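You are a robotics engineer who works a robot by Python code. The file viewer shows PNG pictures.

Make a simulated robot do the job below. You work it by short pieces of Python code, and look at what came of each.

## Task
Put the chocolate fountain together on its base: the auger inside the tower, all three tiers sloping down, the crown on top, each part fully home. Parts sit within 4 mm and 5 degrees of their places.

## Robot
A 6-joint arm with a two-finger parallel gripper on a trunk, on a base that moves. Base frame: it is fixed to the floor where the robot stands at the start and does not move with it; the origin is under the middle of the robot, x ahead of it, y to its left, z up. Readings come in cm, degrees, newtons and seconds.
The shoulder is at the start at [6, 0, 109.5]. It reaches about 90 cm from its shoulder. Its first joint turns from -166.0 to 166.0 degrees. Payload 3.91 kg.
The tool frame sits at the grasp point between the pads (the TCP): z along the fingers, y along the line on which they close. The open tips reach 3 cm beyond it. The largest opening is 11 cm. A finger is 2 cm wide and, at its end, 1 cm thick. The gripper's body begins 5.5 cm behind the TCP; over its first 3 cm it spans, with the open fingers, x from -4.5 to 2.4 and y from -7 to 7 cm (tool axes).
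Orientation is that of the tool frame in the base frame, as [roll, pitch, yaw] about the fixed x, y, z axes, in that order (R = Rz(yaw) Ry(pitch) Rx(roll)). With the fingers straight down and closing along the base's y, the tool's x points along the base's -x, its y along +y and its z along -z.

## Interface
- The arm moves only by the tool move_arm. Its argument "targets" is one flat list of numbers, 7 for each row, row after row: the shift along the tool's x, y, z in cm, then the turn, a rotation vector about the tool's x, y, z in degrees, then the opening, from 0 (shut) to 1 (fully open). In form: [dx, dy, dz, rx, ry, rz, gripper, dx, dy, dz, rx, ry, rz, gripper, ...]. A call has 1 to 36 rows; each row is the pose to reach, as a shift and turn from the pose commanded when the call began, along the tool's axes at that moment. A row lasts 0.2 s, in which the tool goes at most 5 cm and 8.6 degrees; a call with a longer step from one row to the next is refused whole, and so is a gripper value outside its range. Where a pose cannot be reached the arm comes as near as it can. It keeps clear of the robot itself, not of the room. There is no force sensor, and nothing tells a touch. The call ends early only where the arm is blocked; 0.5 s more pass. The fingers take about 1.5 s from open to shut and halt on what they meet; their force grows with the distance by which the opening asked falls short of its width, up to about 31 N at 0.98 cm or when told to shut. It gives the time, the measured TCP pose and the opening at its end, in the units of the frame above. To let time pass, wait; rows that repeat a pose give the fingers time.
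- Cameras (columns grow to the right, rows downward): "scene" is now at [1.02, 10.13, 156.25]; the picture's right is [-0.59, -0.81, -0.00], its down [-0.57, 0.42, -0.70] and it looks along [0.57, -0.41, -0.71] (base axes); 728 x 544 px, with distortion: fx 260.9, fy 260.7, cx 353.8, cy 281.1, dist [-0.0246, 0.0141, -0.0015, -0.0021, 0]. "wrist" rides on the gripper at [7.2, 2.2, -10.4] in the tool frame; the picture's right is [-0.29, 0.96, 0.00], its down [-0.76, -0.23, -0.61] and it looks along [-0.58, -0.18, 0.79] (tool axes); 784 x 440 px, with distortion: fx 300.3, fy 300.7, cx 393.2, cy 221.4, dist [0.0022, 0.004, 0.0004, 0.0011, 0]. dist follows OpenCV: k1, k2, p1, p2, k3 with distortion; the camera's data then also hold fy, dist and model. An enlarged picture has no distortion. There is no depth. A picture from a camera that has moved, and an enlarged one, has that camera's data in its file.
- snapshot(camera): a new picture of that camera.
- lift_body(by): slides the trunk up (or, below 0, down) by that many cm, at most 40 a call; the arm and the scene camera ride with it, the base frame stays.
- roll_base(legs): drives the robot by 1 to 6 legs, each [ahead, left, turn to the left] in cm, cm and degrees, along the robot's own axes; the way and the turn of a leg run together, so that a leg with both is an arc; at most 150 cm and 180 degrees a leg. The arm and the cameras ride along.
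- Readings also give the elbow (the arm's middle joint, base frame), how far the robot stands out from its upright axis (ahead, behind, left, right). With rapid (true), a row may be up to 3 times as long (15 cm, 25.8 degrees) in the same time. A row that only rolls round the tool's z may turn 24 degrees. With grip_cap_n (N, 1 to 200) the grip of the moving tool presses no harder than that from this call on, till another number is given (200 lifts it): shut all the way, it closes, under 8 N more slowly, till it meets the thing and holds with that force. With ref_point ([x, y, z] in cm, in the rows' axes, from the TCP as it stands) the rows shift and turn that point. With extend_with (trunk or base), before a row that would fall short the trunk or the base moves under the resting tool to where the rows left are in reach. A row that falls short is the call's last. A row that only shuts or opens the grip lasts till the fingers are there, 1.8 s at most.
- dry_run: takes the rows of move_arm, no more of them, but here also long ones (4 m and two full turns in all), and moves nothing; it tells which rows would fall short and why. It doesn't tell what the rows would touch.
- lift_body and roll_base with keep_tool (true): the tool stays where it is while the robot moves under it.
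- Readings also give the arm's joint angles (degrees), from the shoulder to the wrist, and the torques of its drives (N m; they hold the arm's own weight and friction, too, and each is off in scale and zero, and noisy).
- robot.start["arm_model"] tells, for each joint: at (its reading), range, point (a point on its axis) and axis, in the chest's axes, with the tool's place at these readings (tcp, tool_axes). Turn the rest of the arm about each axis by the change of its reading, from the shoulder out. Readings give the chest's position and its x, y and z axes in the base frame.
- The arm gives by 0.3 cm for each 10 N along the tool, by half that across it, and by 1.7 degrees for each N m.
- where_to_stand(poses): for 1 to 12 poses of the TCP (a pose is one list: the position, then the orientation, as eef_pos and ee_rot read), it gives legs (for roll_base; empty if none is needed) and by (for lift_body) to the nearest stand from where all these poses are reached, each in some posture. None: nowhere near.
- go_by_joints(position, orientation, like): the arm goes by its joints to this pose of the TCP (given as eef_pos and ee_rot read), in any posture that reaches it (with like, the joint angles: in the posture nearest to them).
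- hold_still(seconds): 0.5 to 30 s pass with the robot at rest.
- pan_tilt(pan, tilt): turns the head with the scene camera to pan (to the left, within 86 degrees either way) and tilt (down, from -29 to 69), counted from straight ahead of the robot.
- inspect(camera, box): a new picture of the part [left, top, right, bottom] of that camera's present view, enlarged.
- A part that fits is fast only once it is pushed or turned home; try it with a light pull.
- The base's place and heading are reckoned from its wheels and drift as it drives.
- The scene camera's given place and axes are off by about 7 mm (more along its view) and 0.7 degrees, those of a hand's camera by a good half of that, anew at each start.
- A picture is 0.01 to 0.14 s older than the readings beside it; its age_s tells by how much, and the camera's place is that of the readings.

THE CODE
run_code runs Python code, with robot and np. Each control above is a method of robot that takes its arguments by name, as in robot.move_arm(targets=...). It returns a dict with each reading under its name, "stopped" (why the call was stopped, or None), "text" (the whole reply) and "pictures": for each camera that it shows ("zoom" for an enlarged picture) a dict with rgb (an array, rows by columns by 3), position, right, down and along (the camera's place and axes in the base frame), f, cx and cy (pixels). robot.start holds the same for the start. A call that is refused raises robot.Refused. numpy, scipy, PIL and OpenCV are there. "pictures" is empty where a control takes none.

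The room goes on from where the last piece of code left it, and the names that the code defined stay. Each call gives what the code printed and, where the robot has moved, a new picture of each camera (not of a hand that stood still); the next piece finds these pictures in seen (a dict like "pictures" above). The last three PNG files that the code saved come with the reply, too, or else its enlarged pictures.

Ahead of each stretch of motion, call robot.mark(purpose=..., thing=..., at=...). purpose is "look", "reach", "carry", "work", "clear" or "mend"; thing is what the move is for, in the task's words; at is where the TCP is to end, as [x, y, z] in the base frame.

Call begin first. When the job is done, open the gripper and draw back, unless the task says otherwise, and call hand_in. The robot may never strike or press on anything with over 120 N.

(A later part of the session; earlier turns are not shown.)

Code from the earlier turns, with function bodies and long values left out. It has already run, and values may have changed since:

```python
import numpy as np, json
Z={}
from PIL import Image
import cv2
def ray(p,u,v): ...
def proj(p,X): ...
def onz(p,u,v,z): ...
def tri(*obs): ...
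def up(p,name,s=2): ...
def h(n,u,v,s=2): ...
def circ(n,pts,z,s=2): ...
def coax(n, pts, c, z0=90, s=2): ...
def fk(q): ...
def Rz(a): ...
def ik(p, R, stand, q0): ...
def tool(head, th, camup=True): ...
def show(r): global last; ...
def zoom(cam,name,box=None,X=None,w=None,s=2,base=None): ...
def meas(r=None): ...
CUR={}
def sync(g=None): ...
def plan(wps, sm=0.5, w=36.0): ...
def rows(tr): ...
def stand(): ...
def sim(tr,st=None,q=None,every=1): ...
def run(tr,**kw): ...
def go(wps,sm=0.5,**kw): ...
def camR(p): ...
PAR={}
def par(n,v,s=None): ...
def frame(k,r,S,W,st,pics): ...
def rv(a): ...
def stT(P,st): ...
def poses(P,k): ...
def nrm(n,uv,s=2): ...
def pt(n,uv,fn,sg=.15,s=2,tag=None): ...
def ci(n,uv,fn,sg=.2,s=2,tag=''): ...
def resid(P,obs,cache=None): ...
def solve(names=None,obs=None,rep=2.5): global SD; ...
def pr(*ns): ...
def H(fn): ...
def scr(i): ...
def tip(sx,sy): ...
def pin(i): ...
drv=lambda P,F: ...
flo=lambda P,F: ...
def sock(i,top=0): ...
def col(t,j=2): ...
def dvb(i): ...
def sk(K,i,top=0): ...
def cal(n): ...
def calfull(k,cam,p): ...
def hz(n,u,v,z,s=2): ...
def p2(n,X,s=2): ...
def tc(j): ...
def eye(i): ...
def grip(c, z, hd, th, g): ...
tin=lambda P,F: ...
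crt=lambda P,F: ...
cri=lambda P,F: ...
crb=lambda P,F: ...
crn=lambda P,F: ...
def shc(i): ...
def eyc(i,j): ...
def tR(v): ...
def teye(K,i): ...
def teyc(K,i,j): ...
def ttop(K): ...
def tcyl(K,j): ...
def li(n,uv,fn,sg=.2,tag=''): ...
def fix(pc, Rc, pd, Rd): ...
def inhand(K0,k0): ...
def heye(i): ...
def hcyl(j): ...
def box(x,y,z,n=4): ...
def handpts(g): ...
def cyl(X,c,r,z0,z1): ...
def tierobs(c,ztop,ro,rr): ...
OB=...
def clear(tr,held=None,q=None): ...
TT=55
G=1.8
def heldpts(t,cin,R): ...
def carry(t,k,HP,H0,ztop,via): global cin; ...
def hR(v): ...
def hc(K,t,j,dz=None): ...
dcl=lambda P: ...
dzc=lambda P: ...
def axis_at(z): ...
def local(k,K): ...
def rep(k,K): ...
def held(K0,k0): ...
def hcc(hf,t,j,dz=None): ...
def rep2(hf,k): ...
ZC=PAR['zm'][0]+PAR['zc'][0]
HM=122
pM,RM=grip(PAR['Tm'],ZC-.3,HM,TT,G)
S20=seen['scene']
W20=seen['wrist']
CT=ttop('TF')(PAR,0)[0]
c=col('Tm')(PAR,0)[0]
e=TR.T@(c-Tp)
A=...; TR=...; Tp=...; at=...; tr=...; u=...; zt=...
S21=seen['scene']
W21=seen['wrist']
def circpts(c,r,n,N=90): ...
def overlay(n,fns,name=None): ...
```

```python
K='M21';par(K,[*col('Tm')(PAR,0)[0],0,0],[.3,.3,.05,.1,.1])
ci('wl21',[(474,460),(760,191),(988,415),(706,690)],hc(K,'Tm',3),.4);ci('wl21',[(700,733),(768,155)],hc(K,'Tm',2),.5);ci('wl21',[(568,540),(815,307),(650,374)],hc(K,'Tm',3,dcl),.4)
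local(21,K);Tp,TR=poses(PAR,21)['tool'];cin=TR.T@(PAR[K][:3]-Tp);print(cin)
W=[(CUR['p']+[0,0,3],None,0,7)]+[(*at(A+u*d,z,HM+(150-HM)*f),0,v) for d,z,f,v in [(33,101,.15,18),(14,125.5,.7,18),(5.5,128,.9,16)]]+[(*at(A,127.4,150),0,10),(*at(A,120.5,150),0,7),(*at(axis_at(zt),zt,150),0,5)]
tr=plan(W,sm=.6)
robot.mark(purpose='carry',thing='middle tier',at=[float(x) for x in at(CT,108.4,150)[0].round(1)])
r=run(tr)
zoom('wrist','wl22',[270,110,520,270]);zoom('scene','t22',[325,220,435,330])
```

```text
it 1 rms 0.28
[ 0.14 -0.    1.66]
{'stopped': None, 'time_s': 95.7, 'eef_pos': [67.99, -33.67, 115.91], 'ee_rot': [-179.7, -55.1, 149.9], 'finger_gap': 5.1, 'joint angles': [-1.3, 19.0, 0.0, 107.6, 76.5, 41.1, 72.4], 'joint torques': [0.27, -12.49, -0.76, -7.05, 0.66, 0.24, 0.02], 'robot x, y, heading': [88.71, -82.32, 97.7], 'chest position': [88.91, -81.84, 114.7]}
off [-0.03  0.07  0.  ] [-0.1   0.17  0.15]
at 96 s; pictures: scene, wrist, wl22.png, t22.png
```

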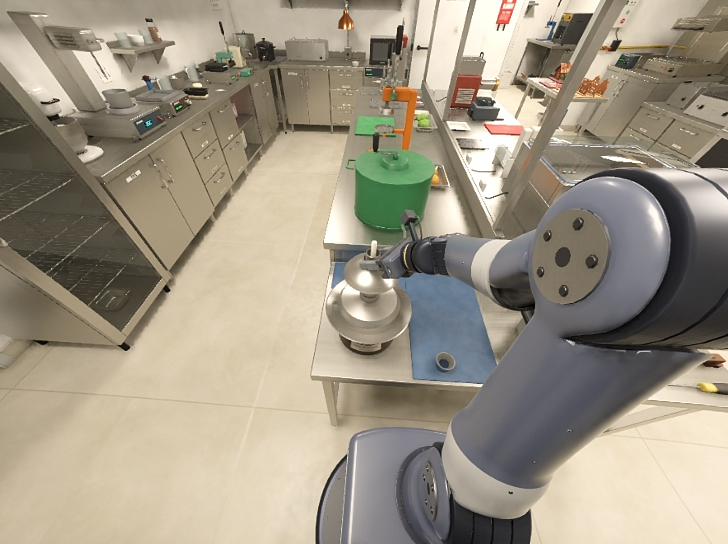

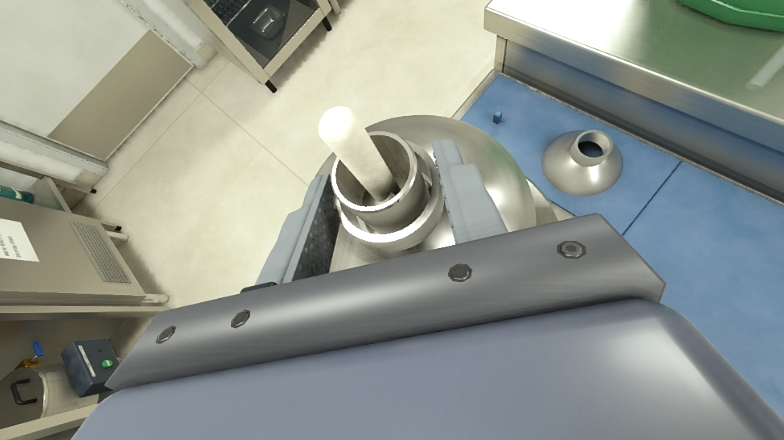

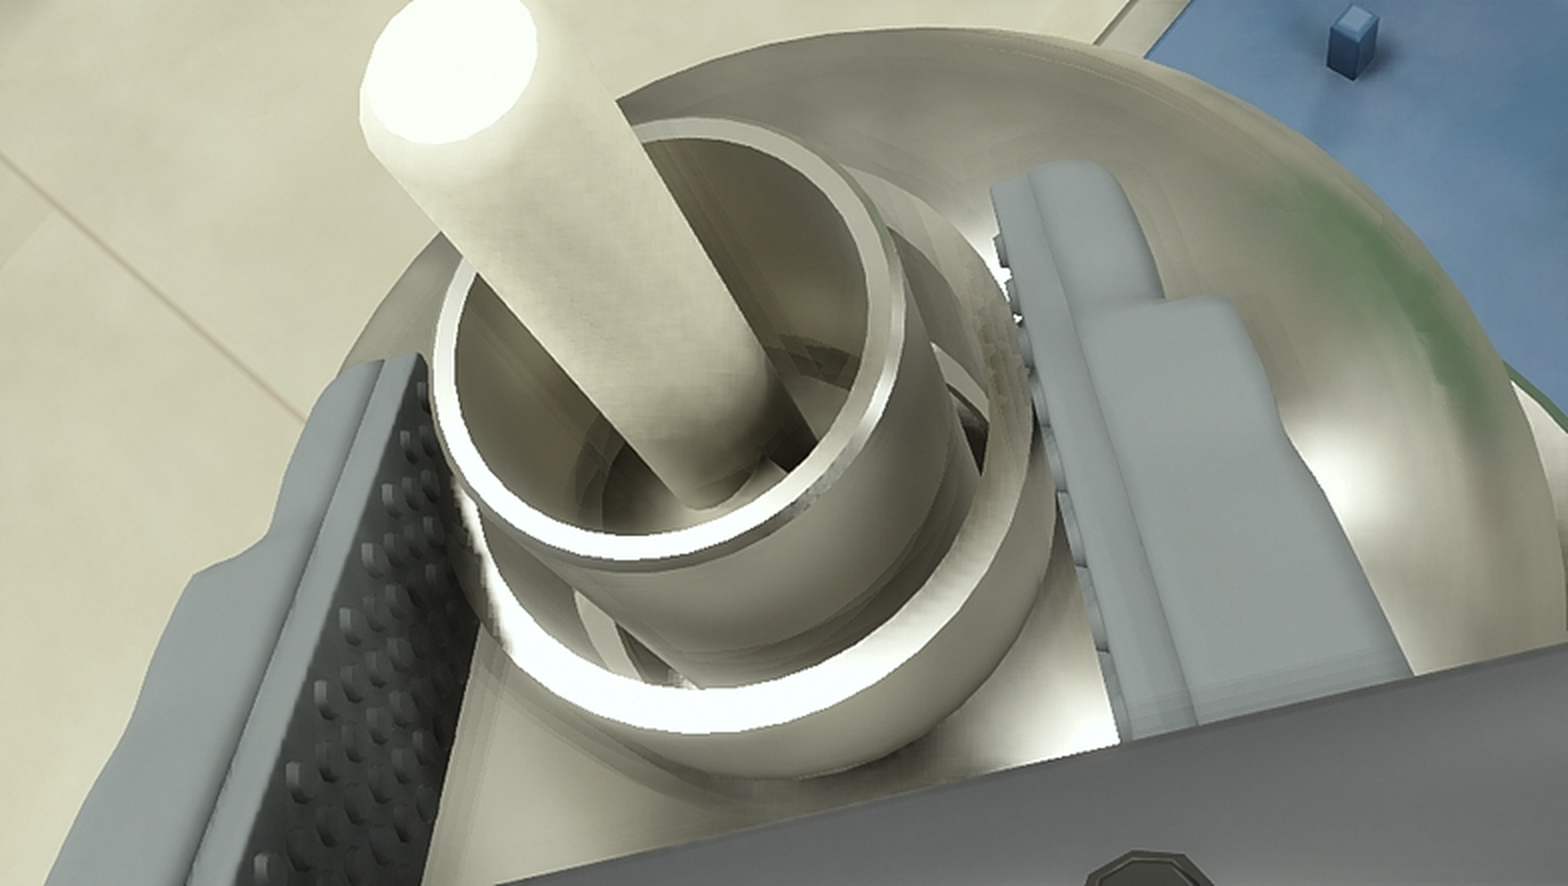

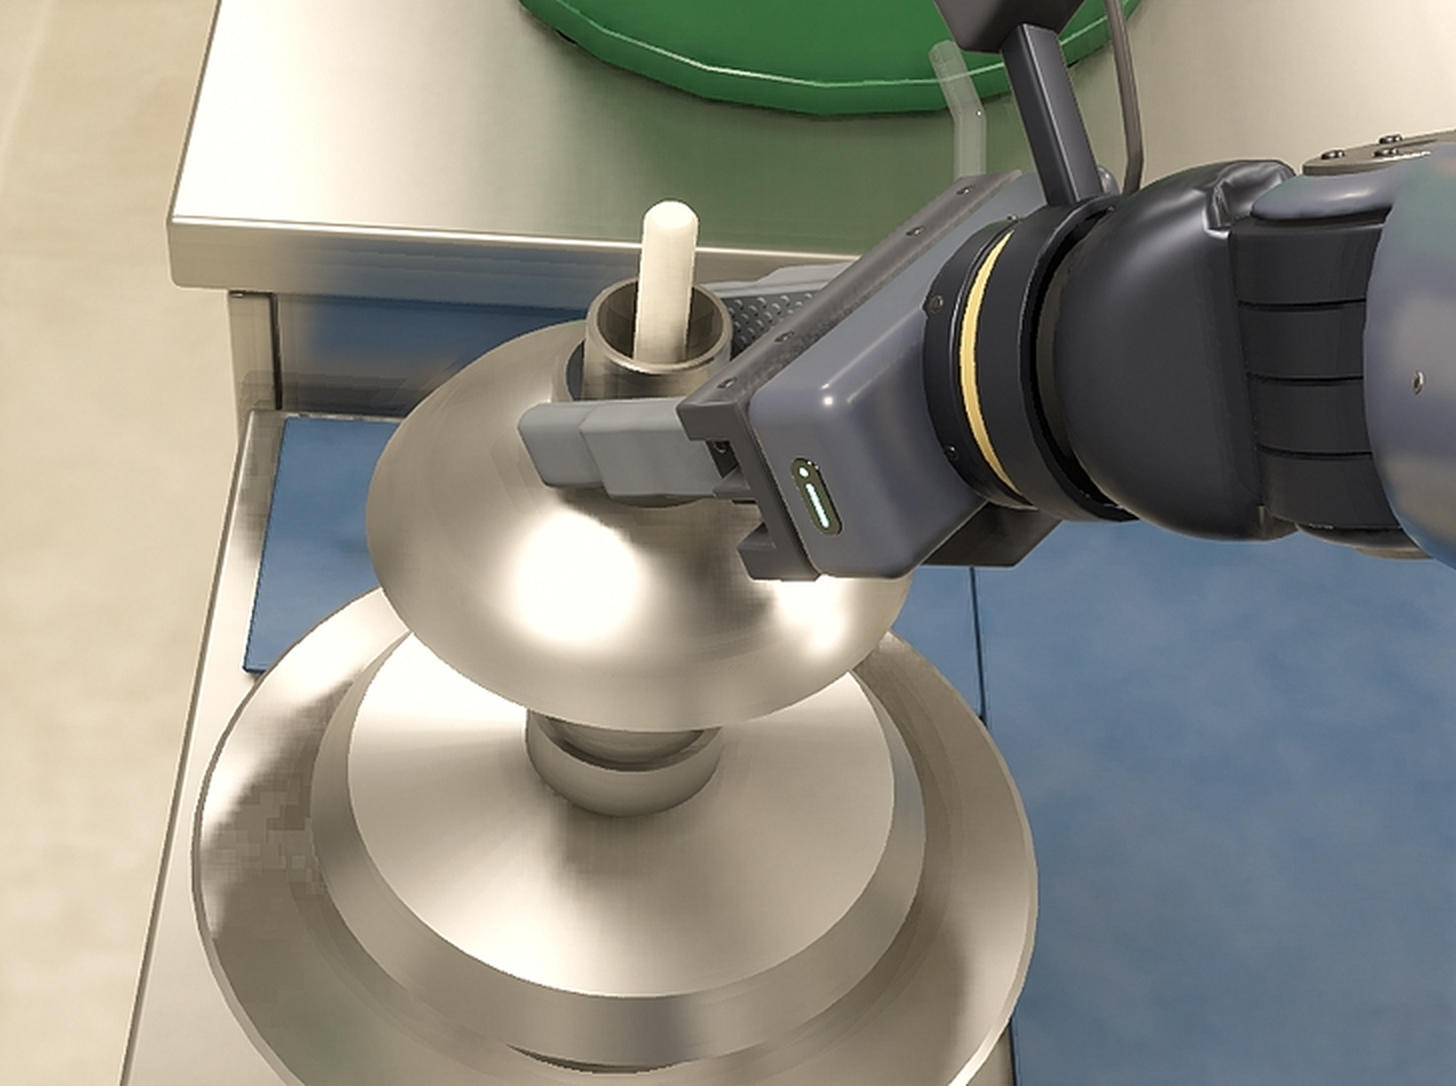

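```python
S22=seen['scene'];W22=seen['wrist'];frame(22,last,S22,W22,2,['wl22','t22'])
hf=held('M21',21)
ci('wl22',[(454,370),(690,138),(868,300),(635,536)],ttop('TF'),.4)
ci('t22',[(365,515),(650,731),(430,650),(850,672)],hcc(hf,'Tm',4,dzc),.25)
ci('t22',[(597,320),(725,325),(661,364)],ttop('TF'),.25)
solve();c,n,b=rep2(hf,22);d=(axis_at(b[2])-b)[:2]
p0=CUR['p'].copy();zseat=PAR['TF'][2]+PAR['Tz'][1]+PAR['cl'][0]
if np.linalg.norm(d)<.25:
    r=go([(p0+[*d,-.45],None,0,1.8),(p0+[*d,-1.7],None,0,2)],sm=.3)
    if abs(meas()[0][2]-CUR['p'][2])<.2:
        robot.mark(purpose='work',thing='middle tier',at=[float(x) for x in (p0+[*d,zseat-c[2]]).round(1)])
        r=go([(p0+[*d,zseat-c[2]+.8],None,0,4),(p0+[*d,zseat-c[2]-.28],None,0,2)],sm=.3)
    print(meas()[0]-p0,zseat-c[2])
    zoom('wrist','wl23',[270,110,520,270]);zoom('scene','t23',[325,230,435,340])
```

```text
it 2 rms 0.44
  big we10  [-0.3 -3.2]
  big wt15  [-0.6  2.7]
top [ 66.73 -33.04 115.1 ] n [ 0. -0.  1.] bottom off [-0.05 -0.03  0.  ] z 112.8
{'stopped': None, 'time_s': 97.2, 'eef_pos': [68.16, -33.87, 114.23], 'ee_rot': [-179.7, -55.1, 149.9], 'finger_gap': 5.1, 'joint angles': [-1.2, 21.1, 0.0, 108.6, 80.0, 40.5, 67.7], 'joint torques': [0.22, -12.07, -0.11, -6.45, 0.74, 0.48, 0.09], 'robot x, y, heading': [88.71, -82.32, 97.7], 'chest position': [88.91, -81.84, 114.7]}
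off [ 0.09 -0.15  0.02] [-0.1   0.17  0.15]
{'stopped': None, 'time_s': 99.4, 'eef_pos': [68.01, -33.71, 109.27], 'ee_rot': [-179.9, -55.2, 150.0], 'finger_gap': 5.1, 'joint angles': [-1.2, 28.0, 0.0, 111.1, 91.3, 39.9, 53.0], 'joint torques': [-1.04, -9.25, -0.51, -2.94, -0.07, -0.05, 0.06], 'robot x, y, heading': [88.71, -82.32, 97.7], 'chest position': [88.92, -81.87, 114.72]}
off [-0.06  0.01  0.35] [0.05 0.2  0.08]
[-0.01  0.03 -6.64] -6.713292837141353
at 99 s; pictures: scene, wrist, wl23.png, t23.png
```

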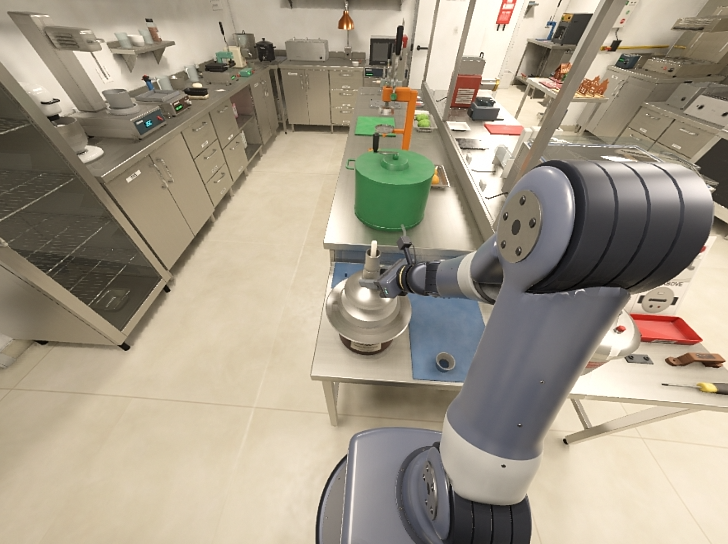

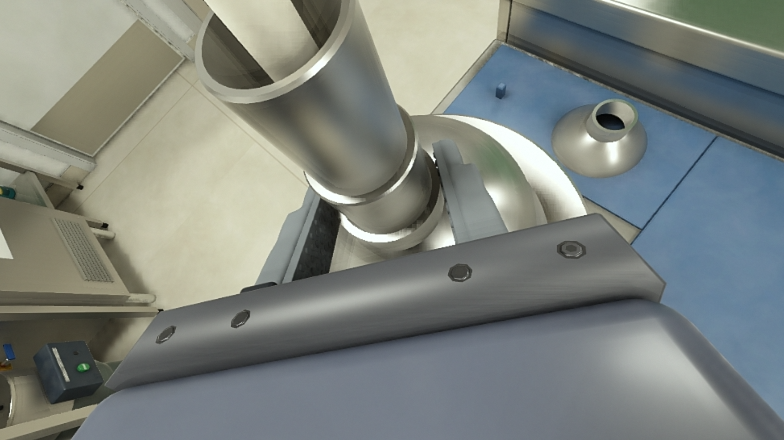

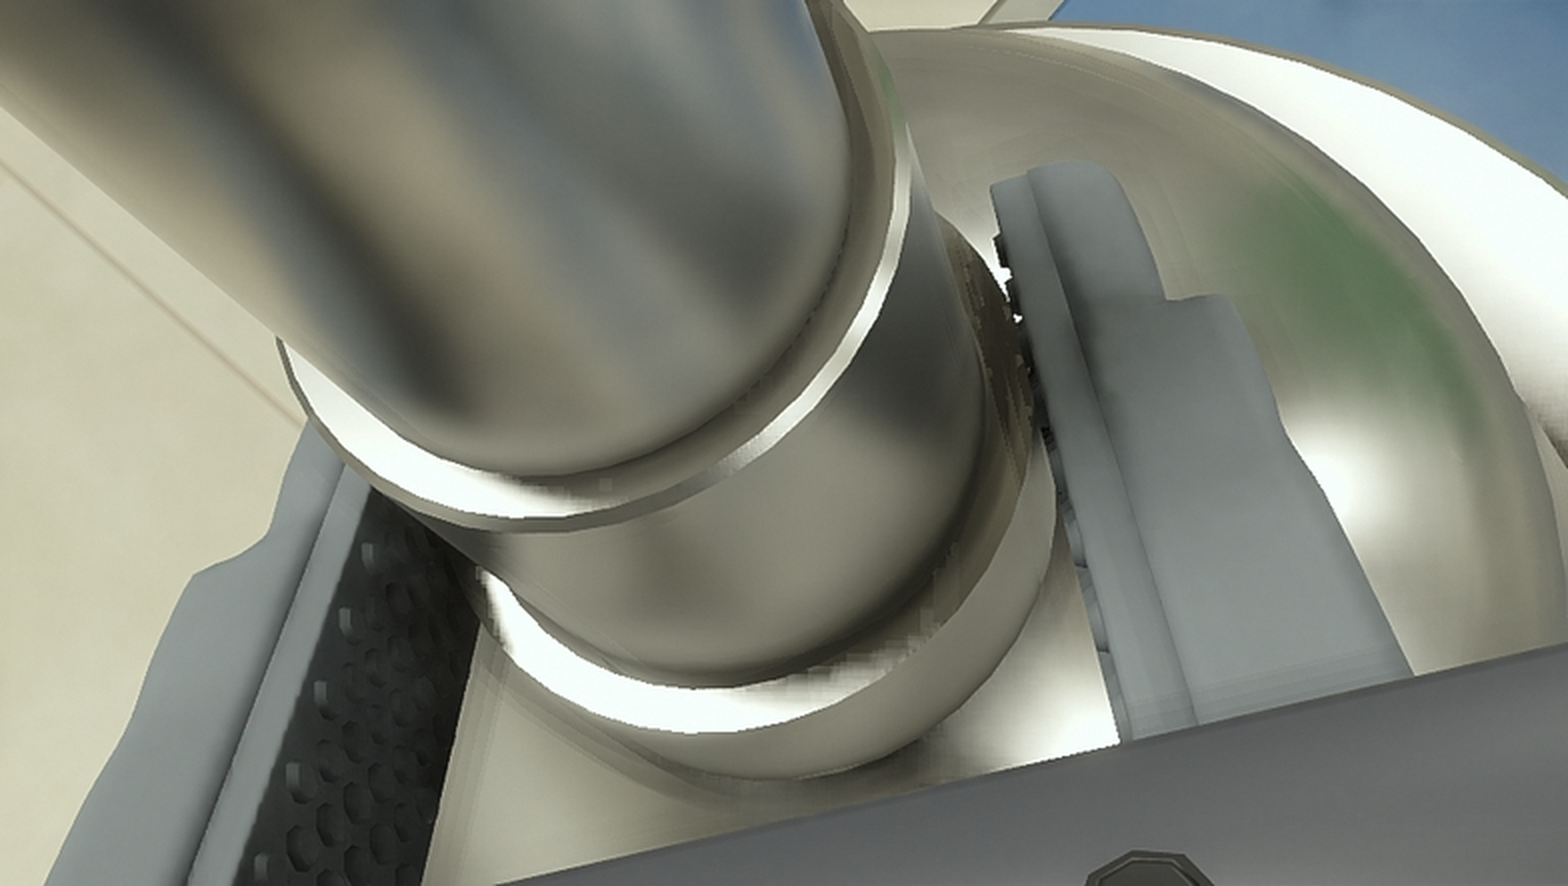

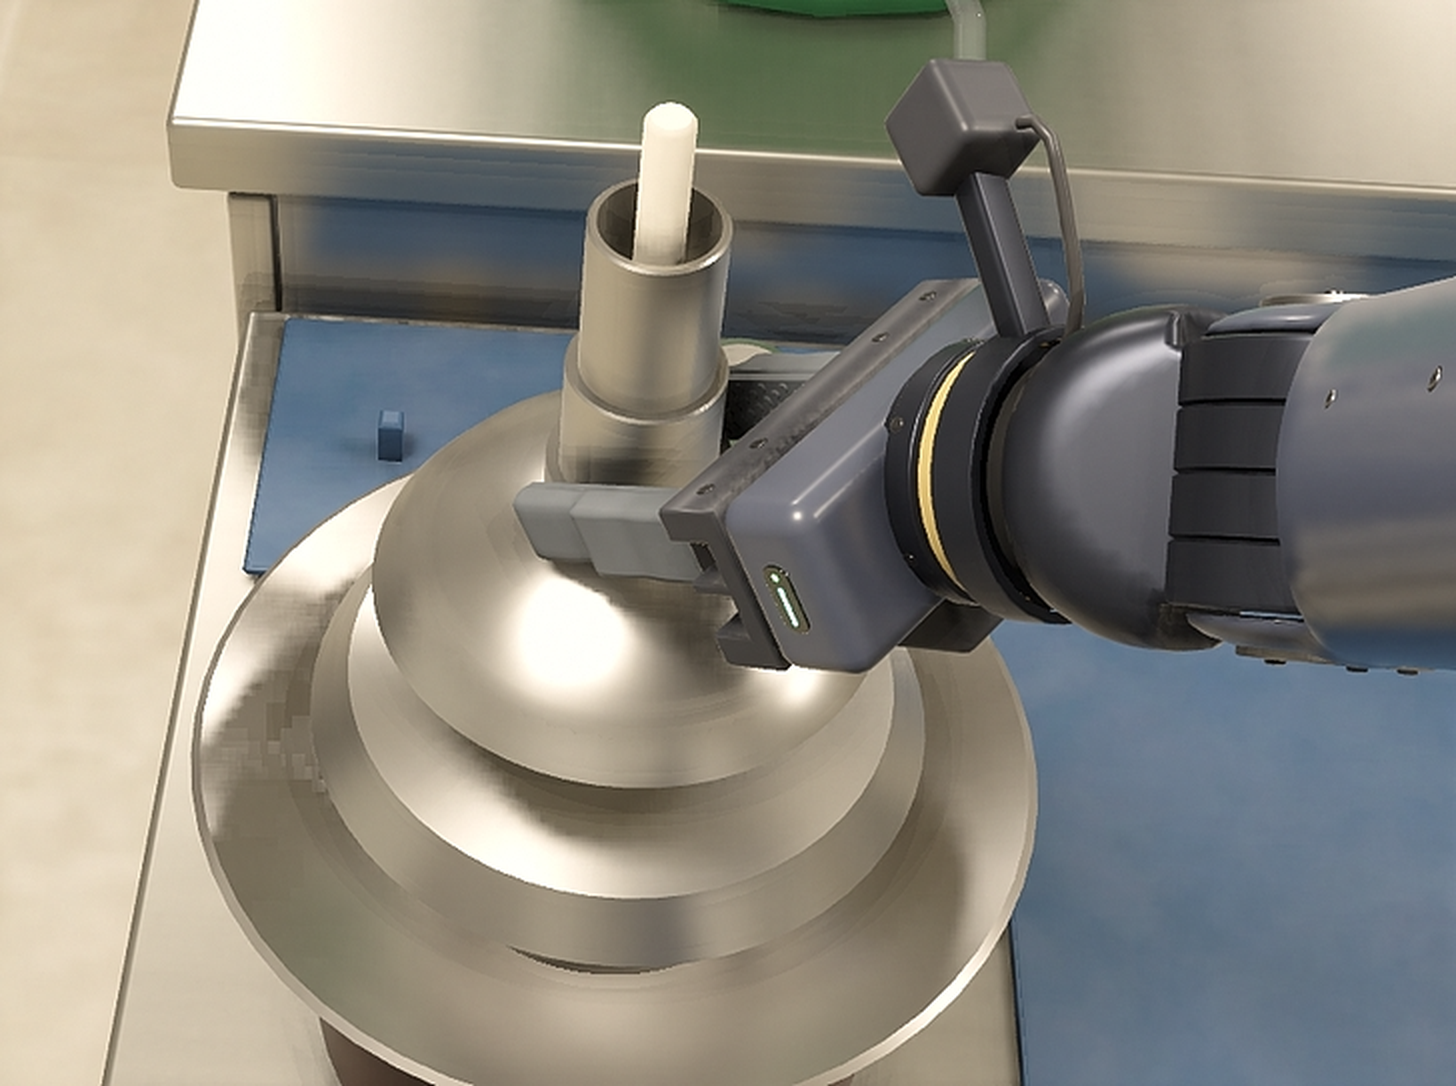

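```python
OB['M']=tierobs(CT[:2],108.45,2.62,7.5)
robot.mark(purpose='clear',thing='middle tier',at=[73,-36.5,113])
r=go([(CUR['p']+[0,0,.45],None,7.5,2)],sm=.2)
HS=154
pS,RS=grip(PAR['Ts'],ZC-.22,HS,TT,G)
p0=CUR['p'].copy();R0=CUR['R'].copy()
tr=plan([(p0-R0[:,2]*6.5,None,7.5,11),(np.array([80,-31,112.]),tool(151,TT),7.2,17),(np.array([77,-15,106.]),tool(HS,TT),7,19),(pS+[1,0,10],RS,7,17),(pS+[0,0,4.5],RS,7,12),(pS,RS,7,7)])
q=clear(tr)
# nearest the arm's links come to the fountain
st=stand();q_=np.array(last['joint angles']);m=[]
for p,R,g in tr:
    q_,e,pts=ik(p,R,st,q_);X=np.r_[np.linspace(pts[1],pts[3],20),np.linspace(pts[3],pts[5],20)]
    m.append(min(cyl(X,*c).min() for k in('bowl','L','M','tower') for c in OB[k]))
print(np.round(m,1))
print(robot.dry_run(targets=rows(tr))['text'])
```

```text
{'stopped': None, 'time_s': 101.8, 'eef_pos': [68.02, -33.68, 109.53], 'ee_rot': [-179.8, -55.1, 150.0], 'finger_gap': 7.55, 'joint angles': [-1.2, 27.7, 0.0, 110.9, 90.5, 39.8, 53.9], 'joint torques': [-0.6, -13.02, -0.15, -5.32, 0.42, 0.39, 0.11], 'robot x, y, heading': [88.71, -82.32, 97.7], 'chest position': [88.91, -81.84, 114.7]}
off [-0.05  0.04  0.16] [-0.05  0.14  0.16]
23 rows, max dq 8 end q [ 4. 86. 40. 72. 49. 70.] {('fing', 'tower'): (1.53, 0), ('fing', 'M'): (0.87, 0), ('body', 'tower'): (2.98, 0), ('fing', 'Ts'): (0.67, 22), ('body', 'bowl'): (3.9, 19), ('fing', 'table'): (3.37, 22)}
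[17.3 18.6 20.4 22.3 23.9 25.5 26.4 26.1 25.3 24.8 24.3 23.3 22.  20.5
 19.1 17.6 16.2 14.7 13.5 12.6 12.  11.5 11.4]
every row is in reach
at 102 s; pictures: scene, wrist
```

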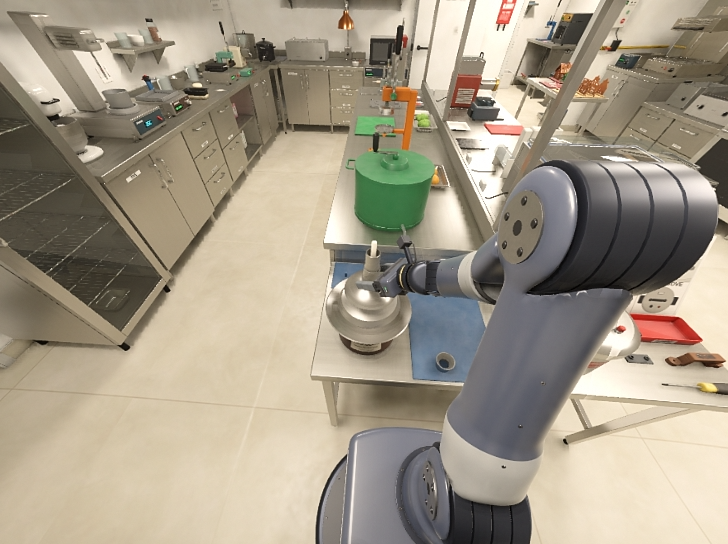

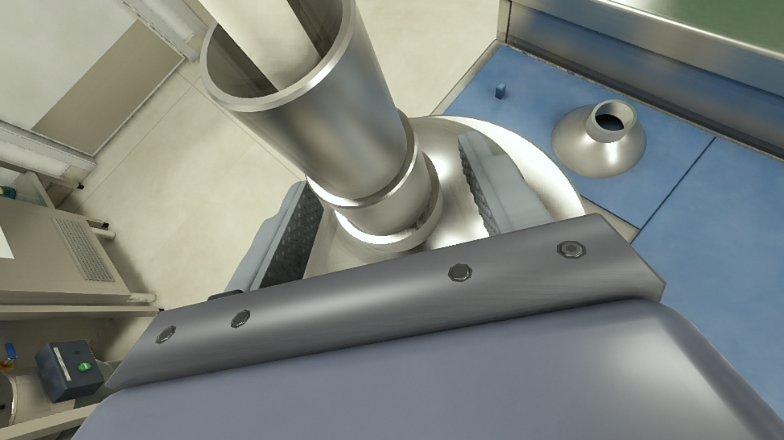

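```python
robot.mark(purpose='reach',thing='small tier',at=[float(x) for x in pS.round(1)])
r=run(tr)
zoom('wrist','wl24',[270,110,520,270]);zoom('scene','t24',[325,230,435,340])
```

```text
{'stopped': None, 'time_s': 106.8, 'eef_pos': [69.4, -7.01, 86.6], 'ee_rot': [180.0, -55.0, 154.1], 'finger_gap': 7.02, 'joint angles': [4.4, 85.5, 0.0, 40.5, 72.3, 48.6, 70.0], 'joint torques': [-0.78, -25.51, -0.32, -5.42, 0.7, 0.16, -0.06], 'robot x, y, heading': [88.71, -82.32, 97.7], 'chest position': [88.75, -81.82, 114.74]}
off [0.04 0.12 0.14] [0.  0.  0.1]
at 107 s; pictures: scene, wrist, wl24.png, t24.png
```

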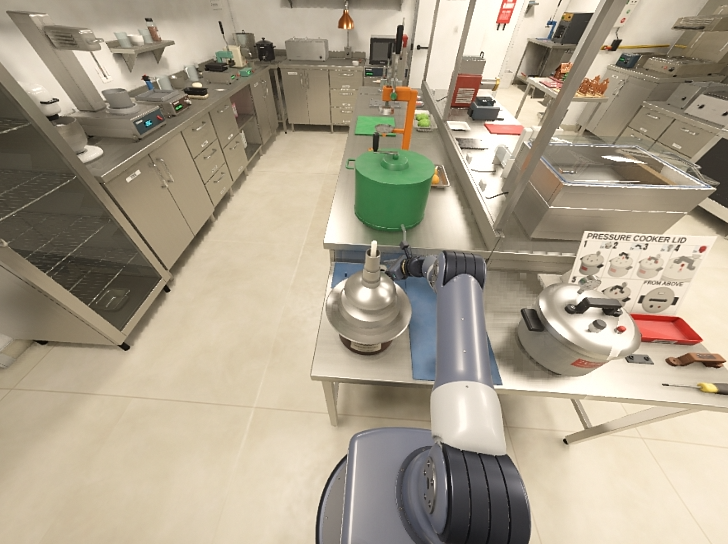

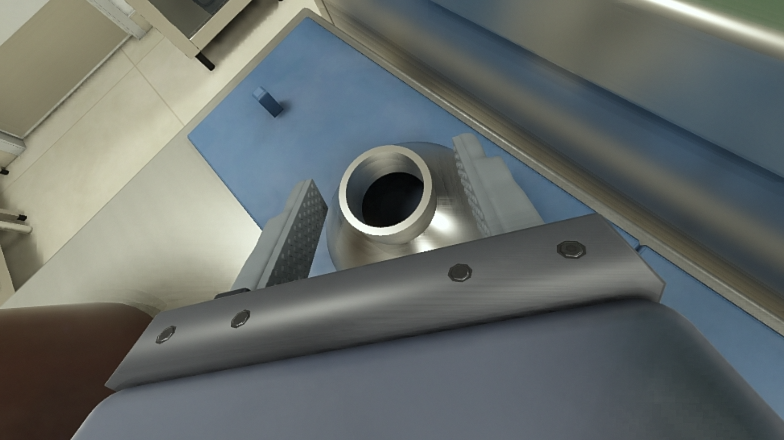

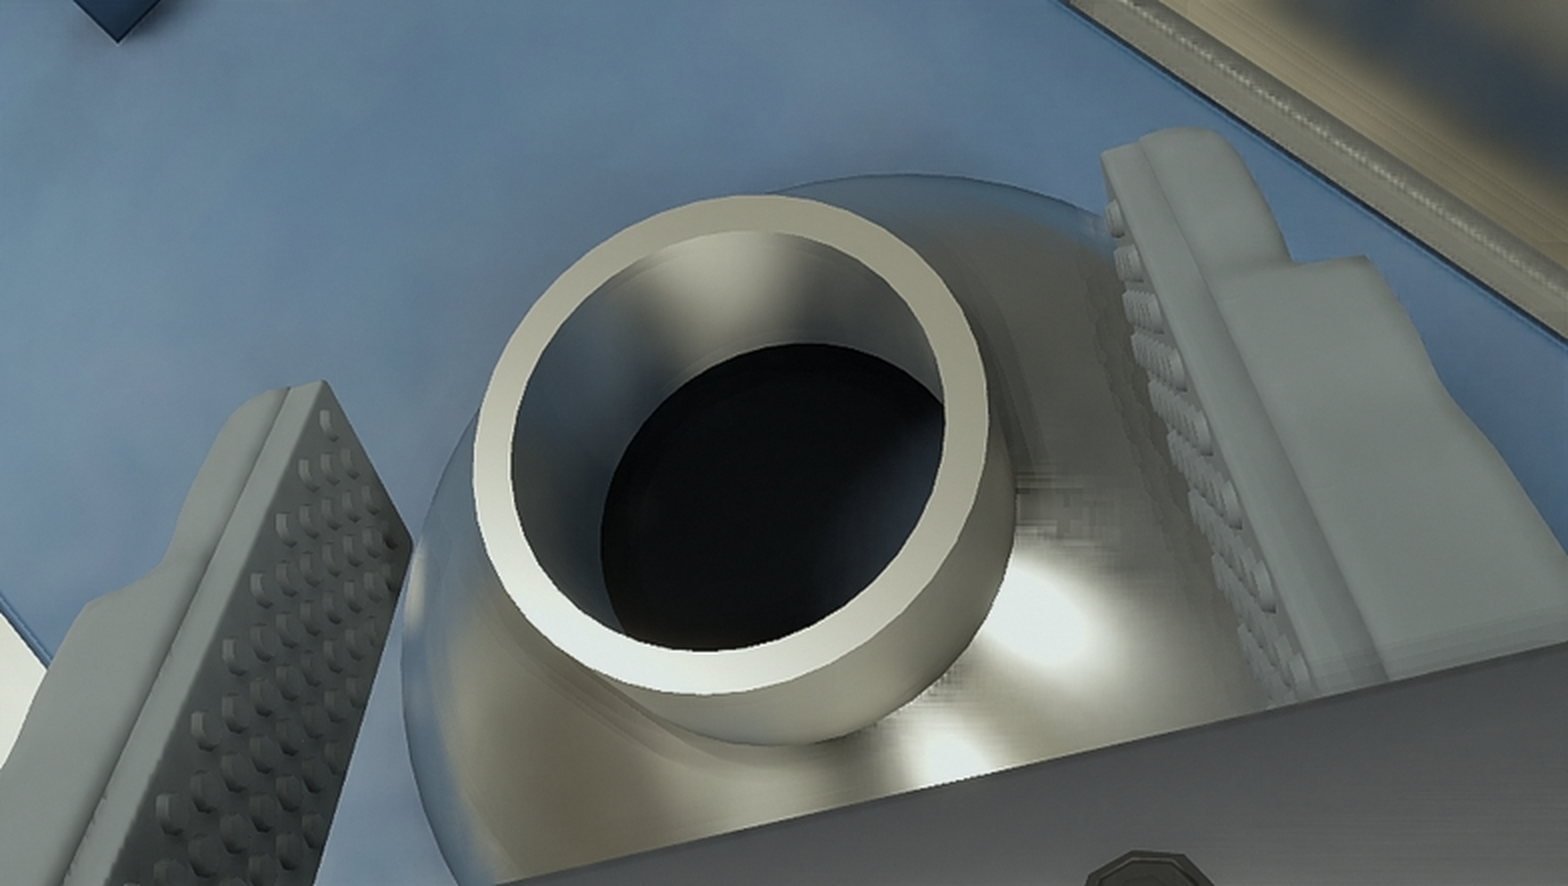

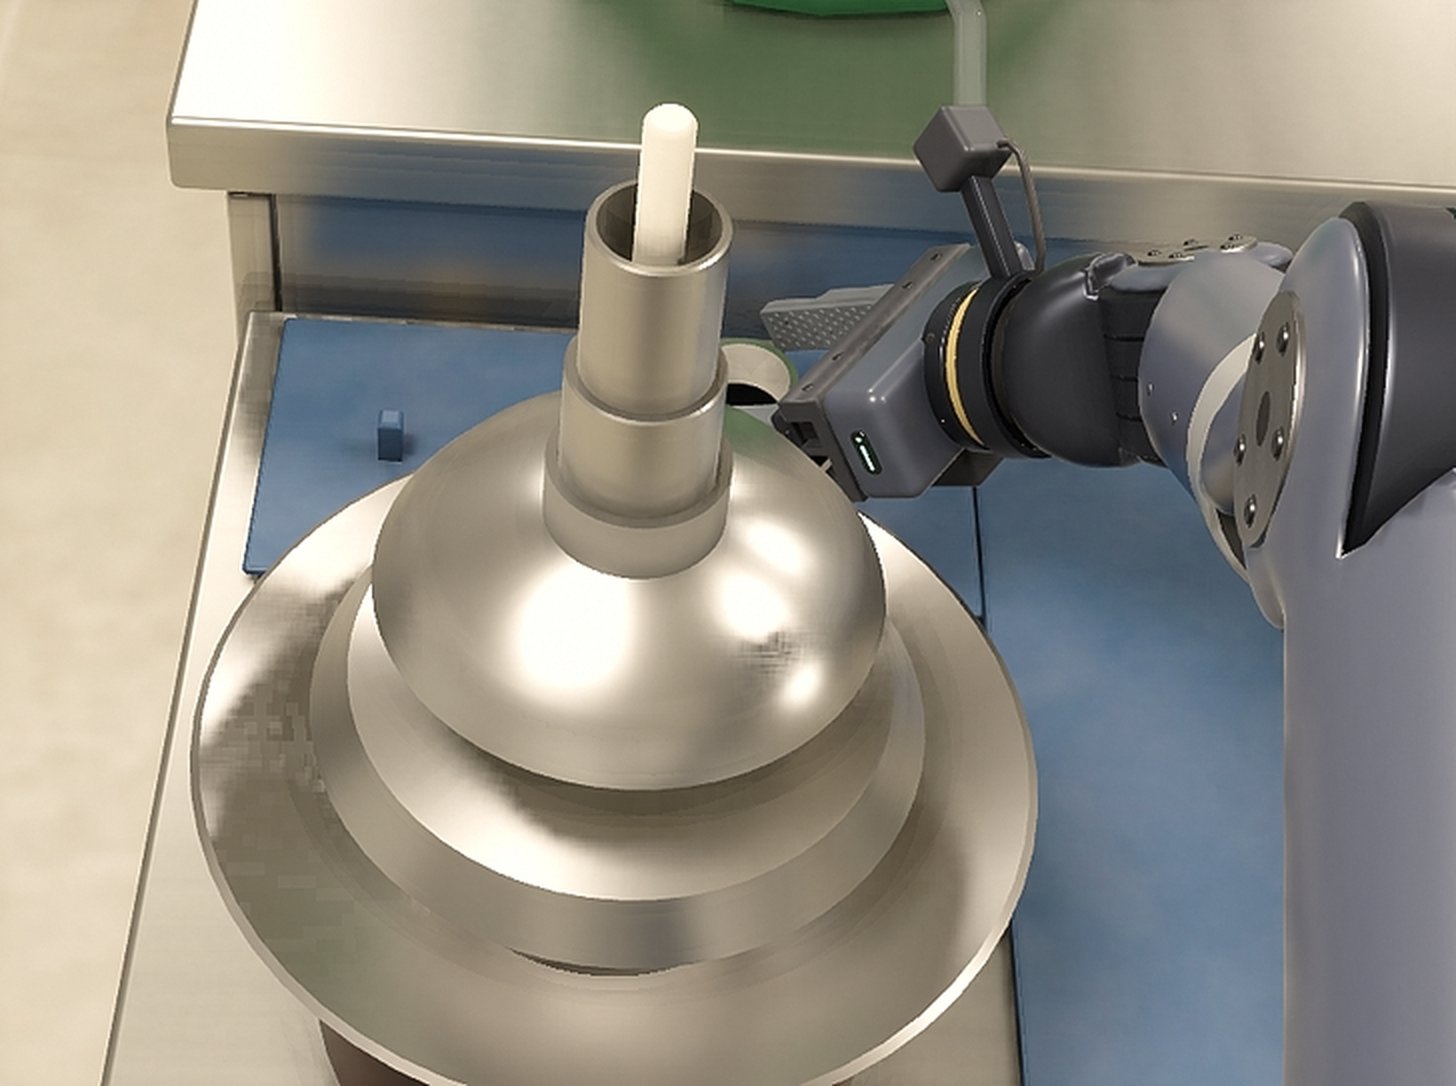

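```python
S24=seen['scene'];W24=seen['wrist'];frame(24,last,S24,W24,2,['wl24','t24'])
ci('wl24',[(511,460),(755,231),(945,420),(703,651)],col('Ts',3),.4);ci('wl24',[(473,465),(989,415),(700,694),(760,195)],col('Ts',2),.5)
ci('wl24',[(600,540),(808,343),(670,396)],lambda P,F:(np.array([P['Ts'][0],P['Ts'][1],P['zm'][0]+P['zc'][0]-P['cl'][0]]),P['Ts'][3]),.4)
ci('wl24',[(401,660),(905,173)],col('Ts',4),.5)
ci('t24',[(596,222),(724,227),(660,266)],ttop('TF'),.25)
solve();pr('Ts','TF','cl');CT=ttop('TF')(PAR,0)[0]
Tp,TR=poses(PAR,24)['tool'];c=col('Ts')(PAR,0)[0];e=TR.T@(c-Tp);print(e,'lowest tip',(Tp+TR@[-1,2.3,3])[2]-c[2])
if abs(e[1])<.25:
    r=run([(CUR['p'],CUR['R'],0.)])
    OB.pop('Ts');cin=e.copy();cin[1]=0
    zt=CT[2]+PAR['cl'][0]+.7;A=CT[:2];u=(c[:2]-A)/np.linalg.norm(c[:2]-A)
    def smallpath():
        W=[(CUR['p']+[0,0,3],None,0,7)]+[(*at(A+u*d,z,HS+(150-HS)*f),0,v) for d,z,f,v in [(25.5,104,.15,18),(13,125.3,.7,18),(5,127.8,.9,15)]]+[(*at(A,127.2,150),0,10),(*at(A,122,150),0,7),(*at(A,zt,150),0,4)]
        return plan(W,sm=.6)
    tr=smallpath()
    clear([(p,R,r['finger_gap']) for p,R,g in tr],held=heldpts('Ts',cin,CUR['R']))
    zoom('wrist','wl25',[270,110,520,270])
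```

```text
it 2 rms 0.44
  big we10  [-0.3 -3.2]
  big wt15  [-0.6  2.7]
Ts [68.05 -6.47  2.27  1.91  5.49] +- [0.04 0.03 0.01 0.01 0.01]
TF [ 66.82 -33.01  92.58  -0.01  -0.1   98.2 ] +- [0.05 0.06 0.06 0.14 0.11 3.  ]
cl [2.3] +- [0.02]
[ 0.09 -0.03  1.7 ] lowest tip -1.6388431686754785
{'stopped': None, 'time_s': 108.0, 'eef_pos': [69.39, -7.03, 86.58], 'ee_rot': [-179.9, -54.8, 154.0], 'finger_gap': 4.43, 'joint angles': [4.3, 85.5, 0.0, 40.5, 72.2, 48.6, 70.2], 'joint torques': [-0.36, -25.51, -0.44, -6.06, 0.73, 0.23, 0.0], 'robot x, y, heading': [88.71, -82.32, 97.7], 'chest position': [88.75, -81.82, 114.74]}
off [0.03 0.1  0.12] [-0.14 -0.15  0.08]
28 rows, max dq 5 end q [ -1.  14. 104.  67.  44.  85.] {('fing', 'table'): (3.62, 0), ('body', 'bowl'): (3.73, 4), ('held', 'table'): (0.06, 0), ('held', 'counter'): (3.84, 0), ('held', 'tower'): (0.83, 27), ('fing', 'tower'): (1.47, 27)}
at 108 s; pictures: scene, wrist, wl25.png
```

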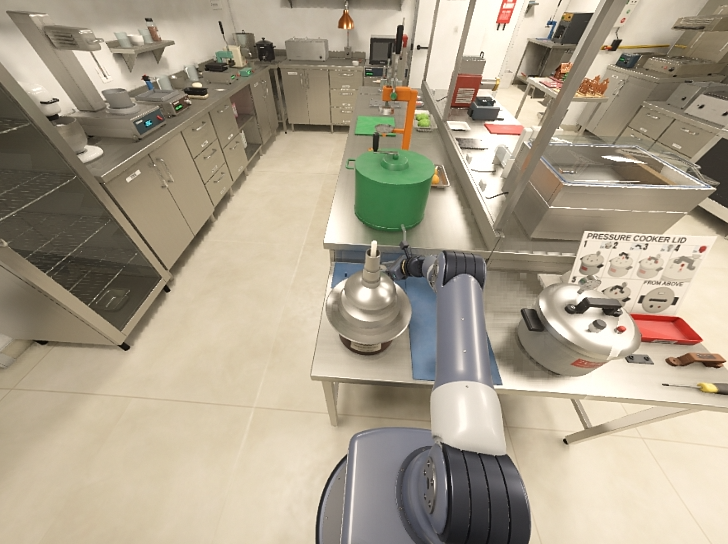

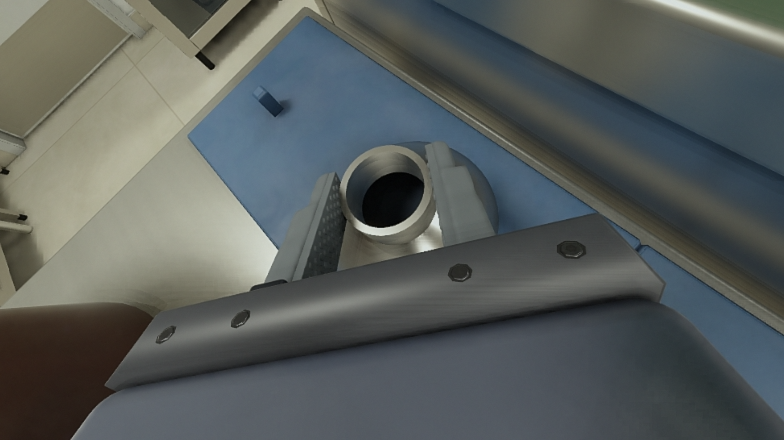

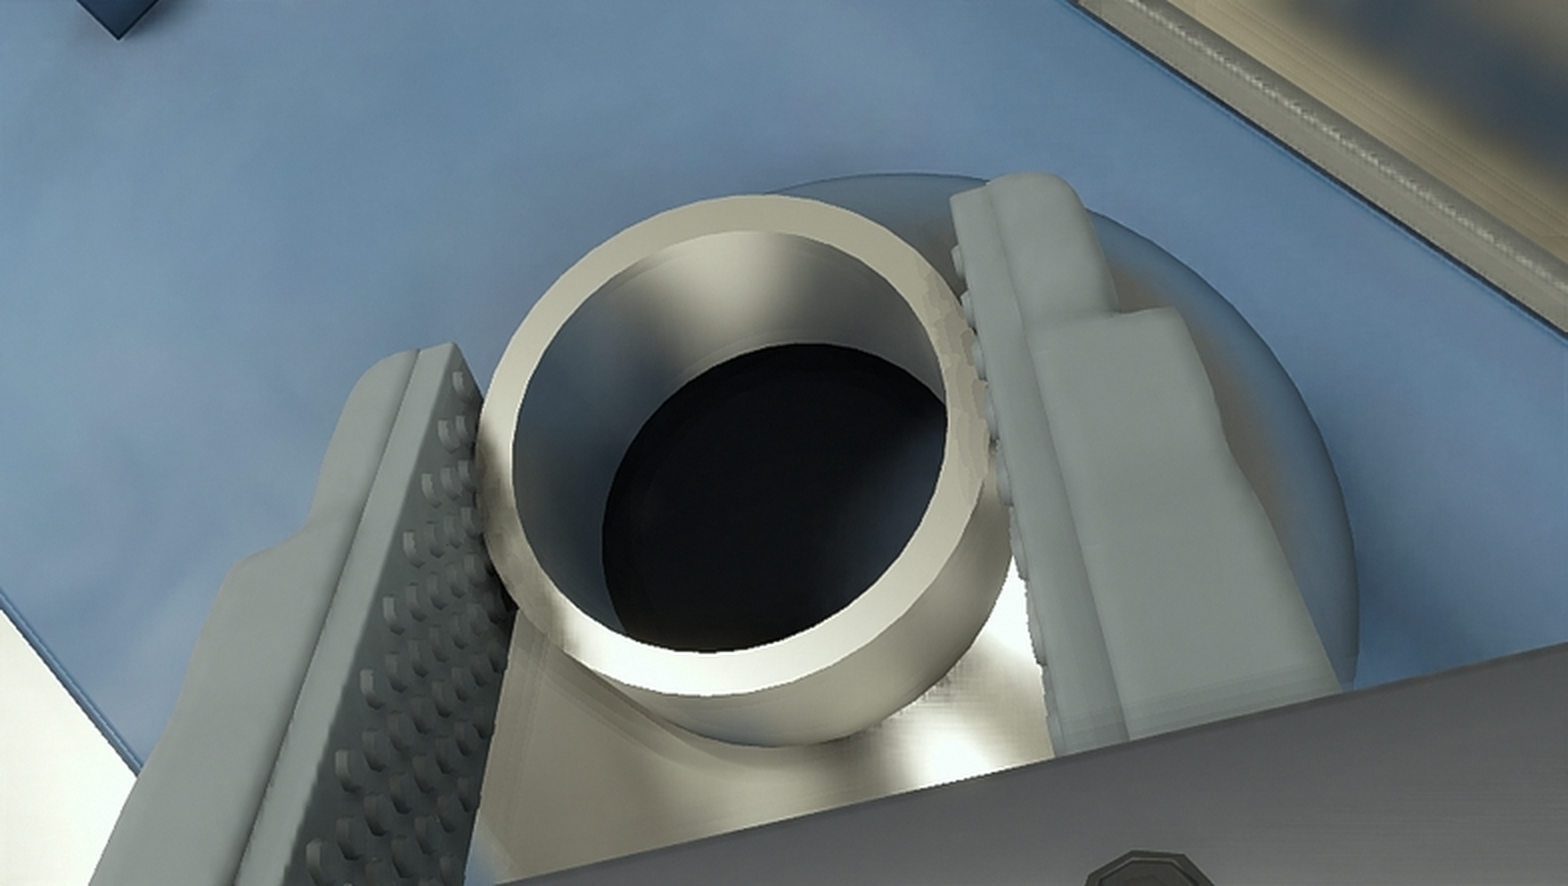

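```python
robot.mark(purpose='carry',thing='small tier',at=[float(x) for x in at(CT,114.4,150)[0].round(1)])
r=run(tr)
zoom('wrist','wl26',[270,110,520,270]);zoom('scene','t26',[325,210,435,320])
```

```text
{'stopped': None, 'time_s': 114.7, 'eef_pos': [68.05, -33.79, 120.99], 'ee_rot': [180.0, -55.0, 150.0], 'finger_gap': 4.43, 'joint angles': [-1.5, 13.7, 0.0, 103.7, 66.9, 43.6, 85.5], 'joint torques': [0.33, -10.1, -0.19, -7.39, 0.71, 0.08, 0.09], 'robot x, y, heading': [88.71, -82.32, 97.7], 'chest position': [88.68, -81.79, 114.74]}
off [ 0.03 -0.06  0.03] [0. 0. 0.]
at 115 s; pictures: scene, wrist, wl26.png, t26.png
```

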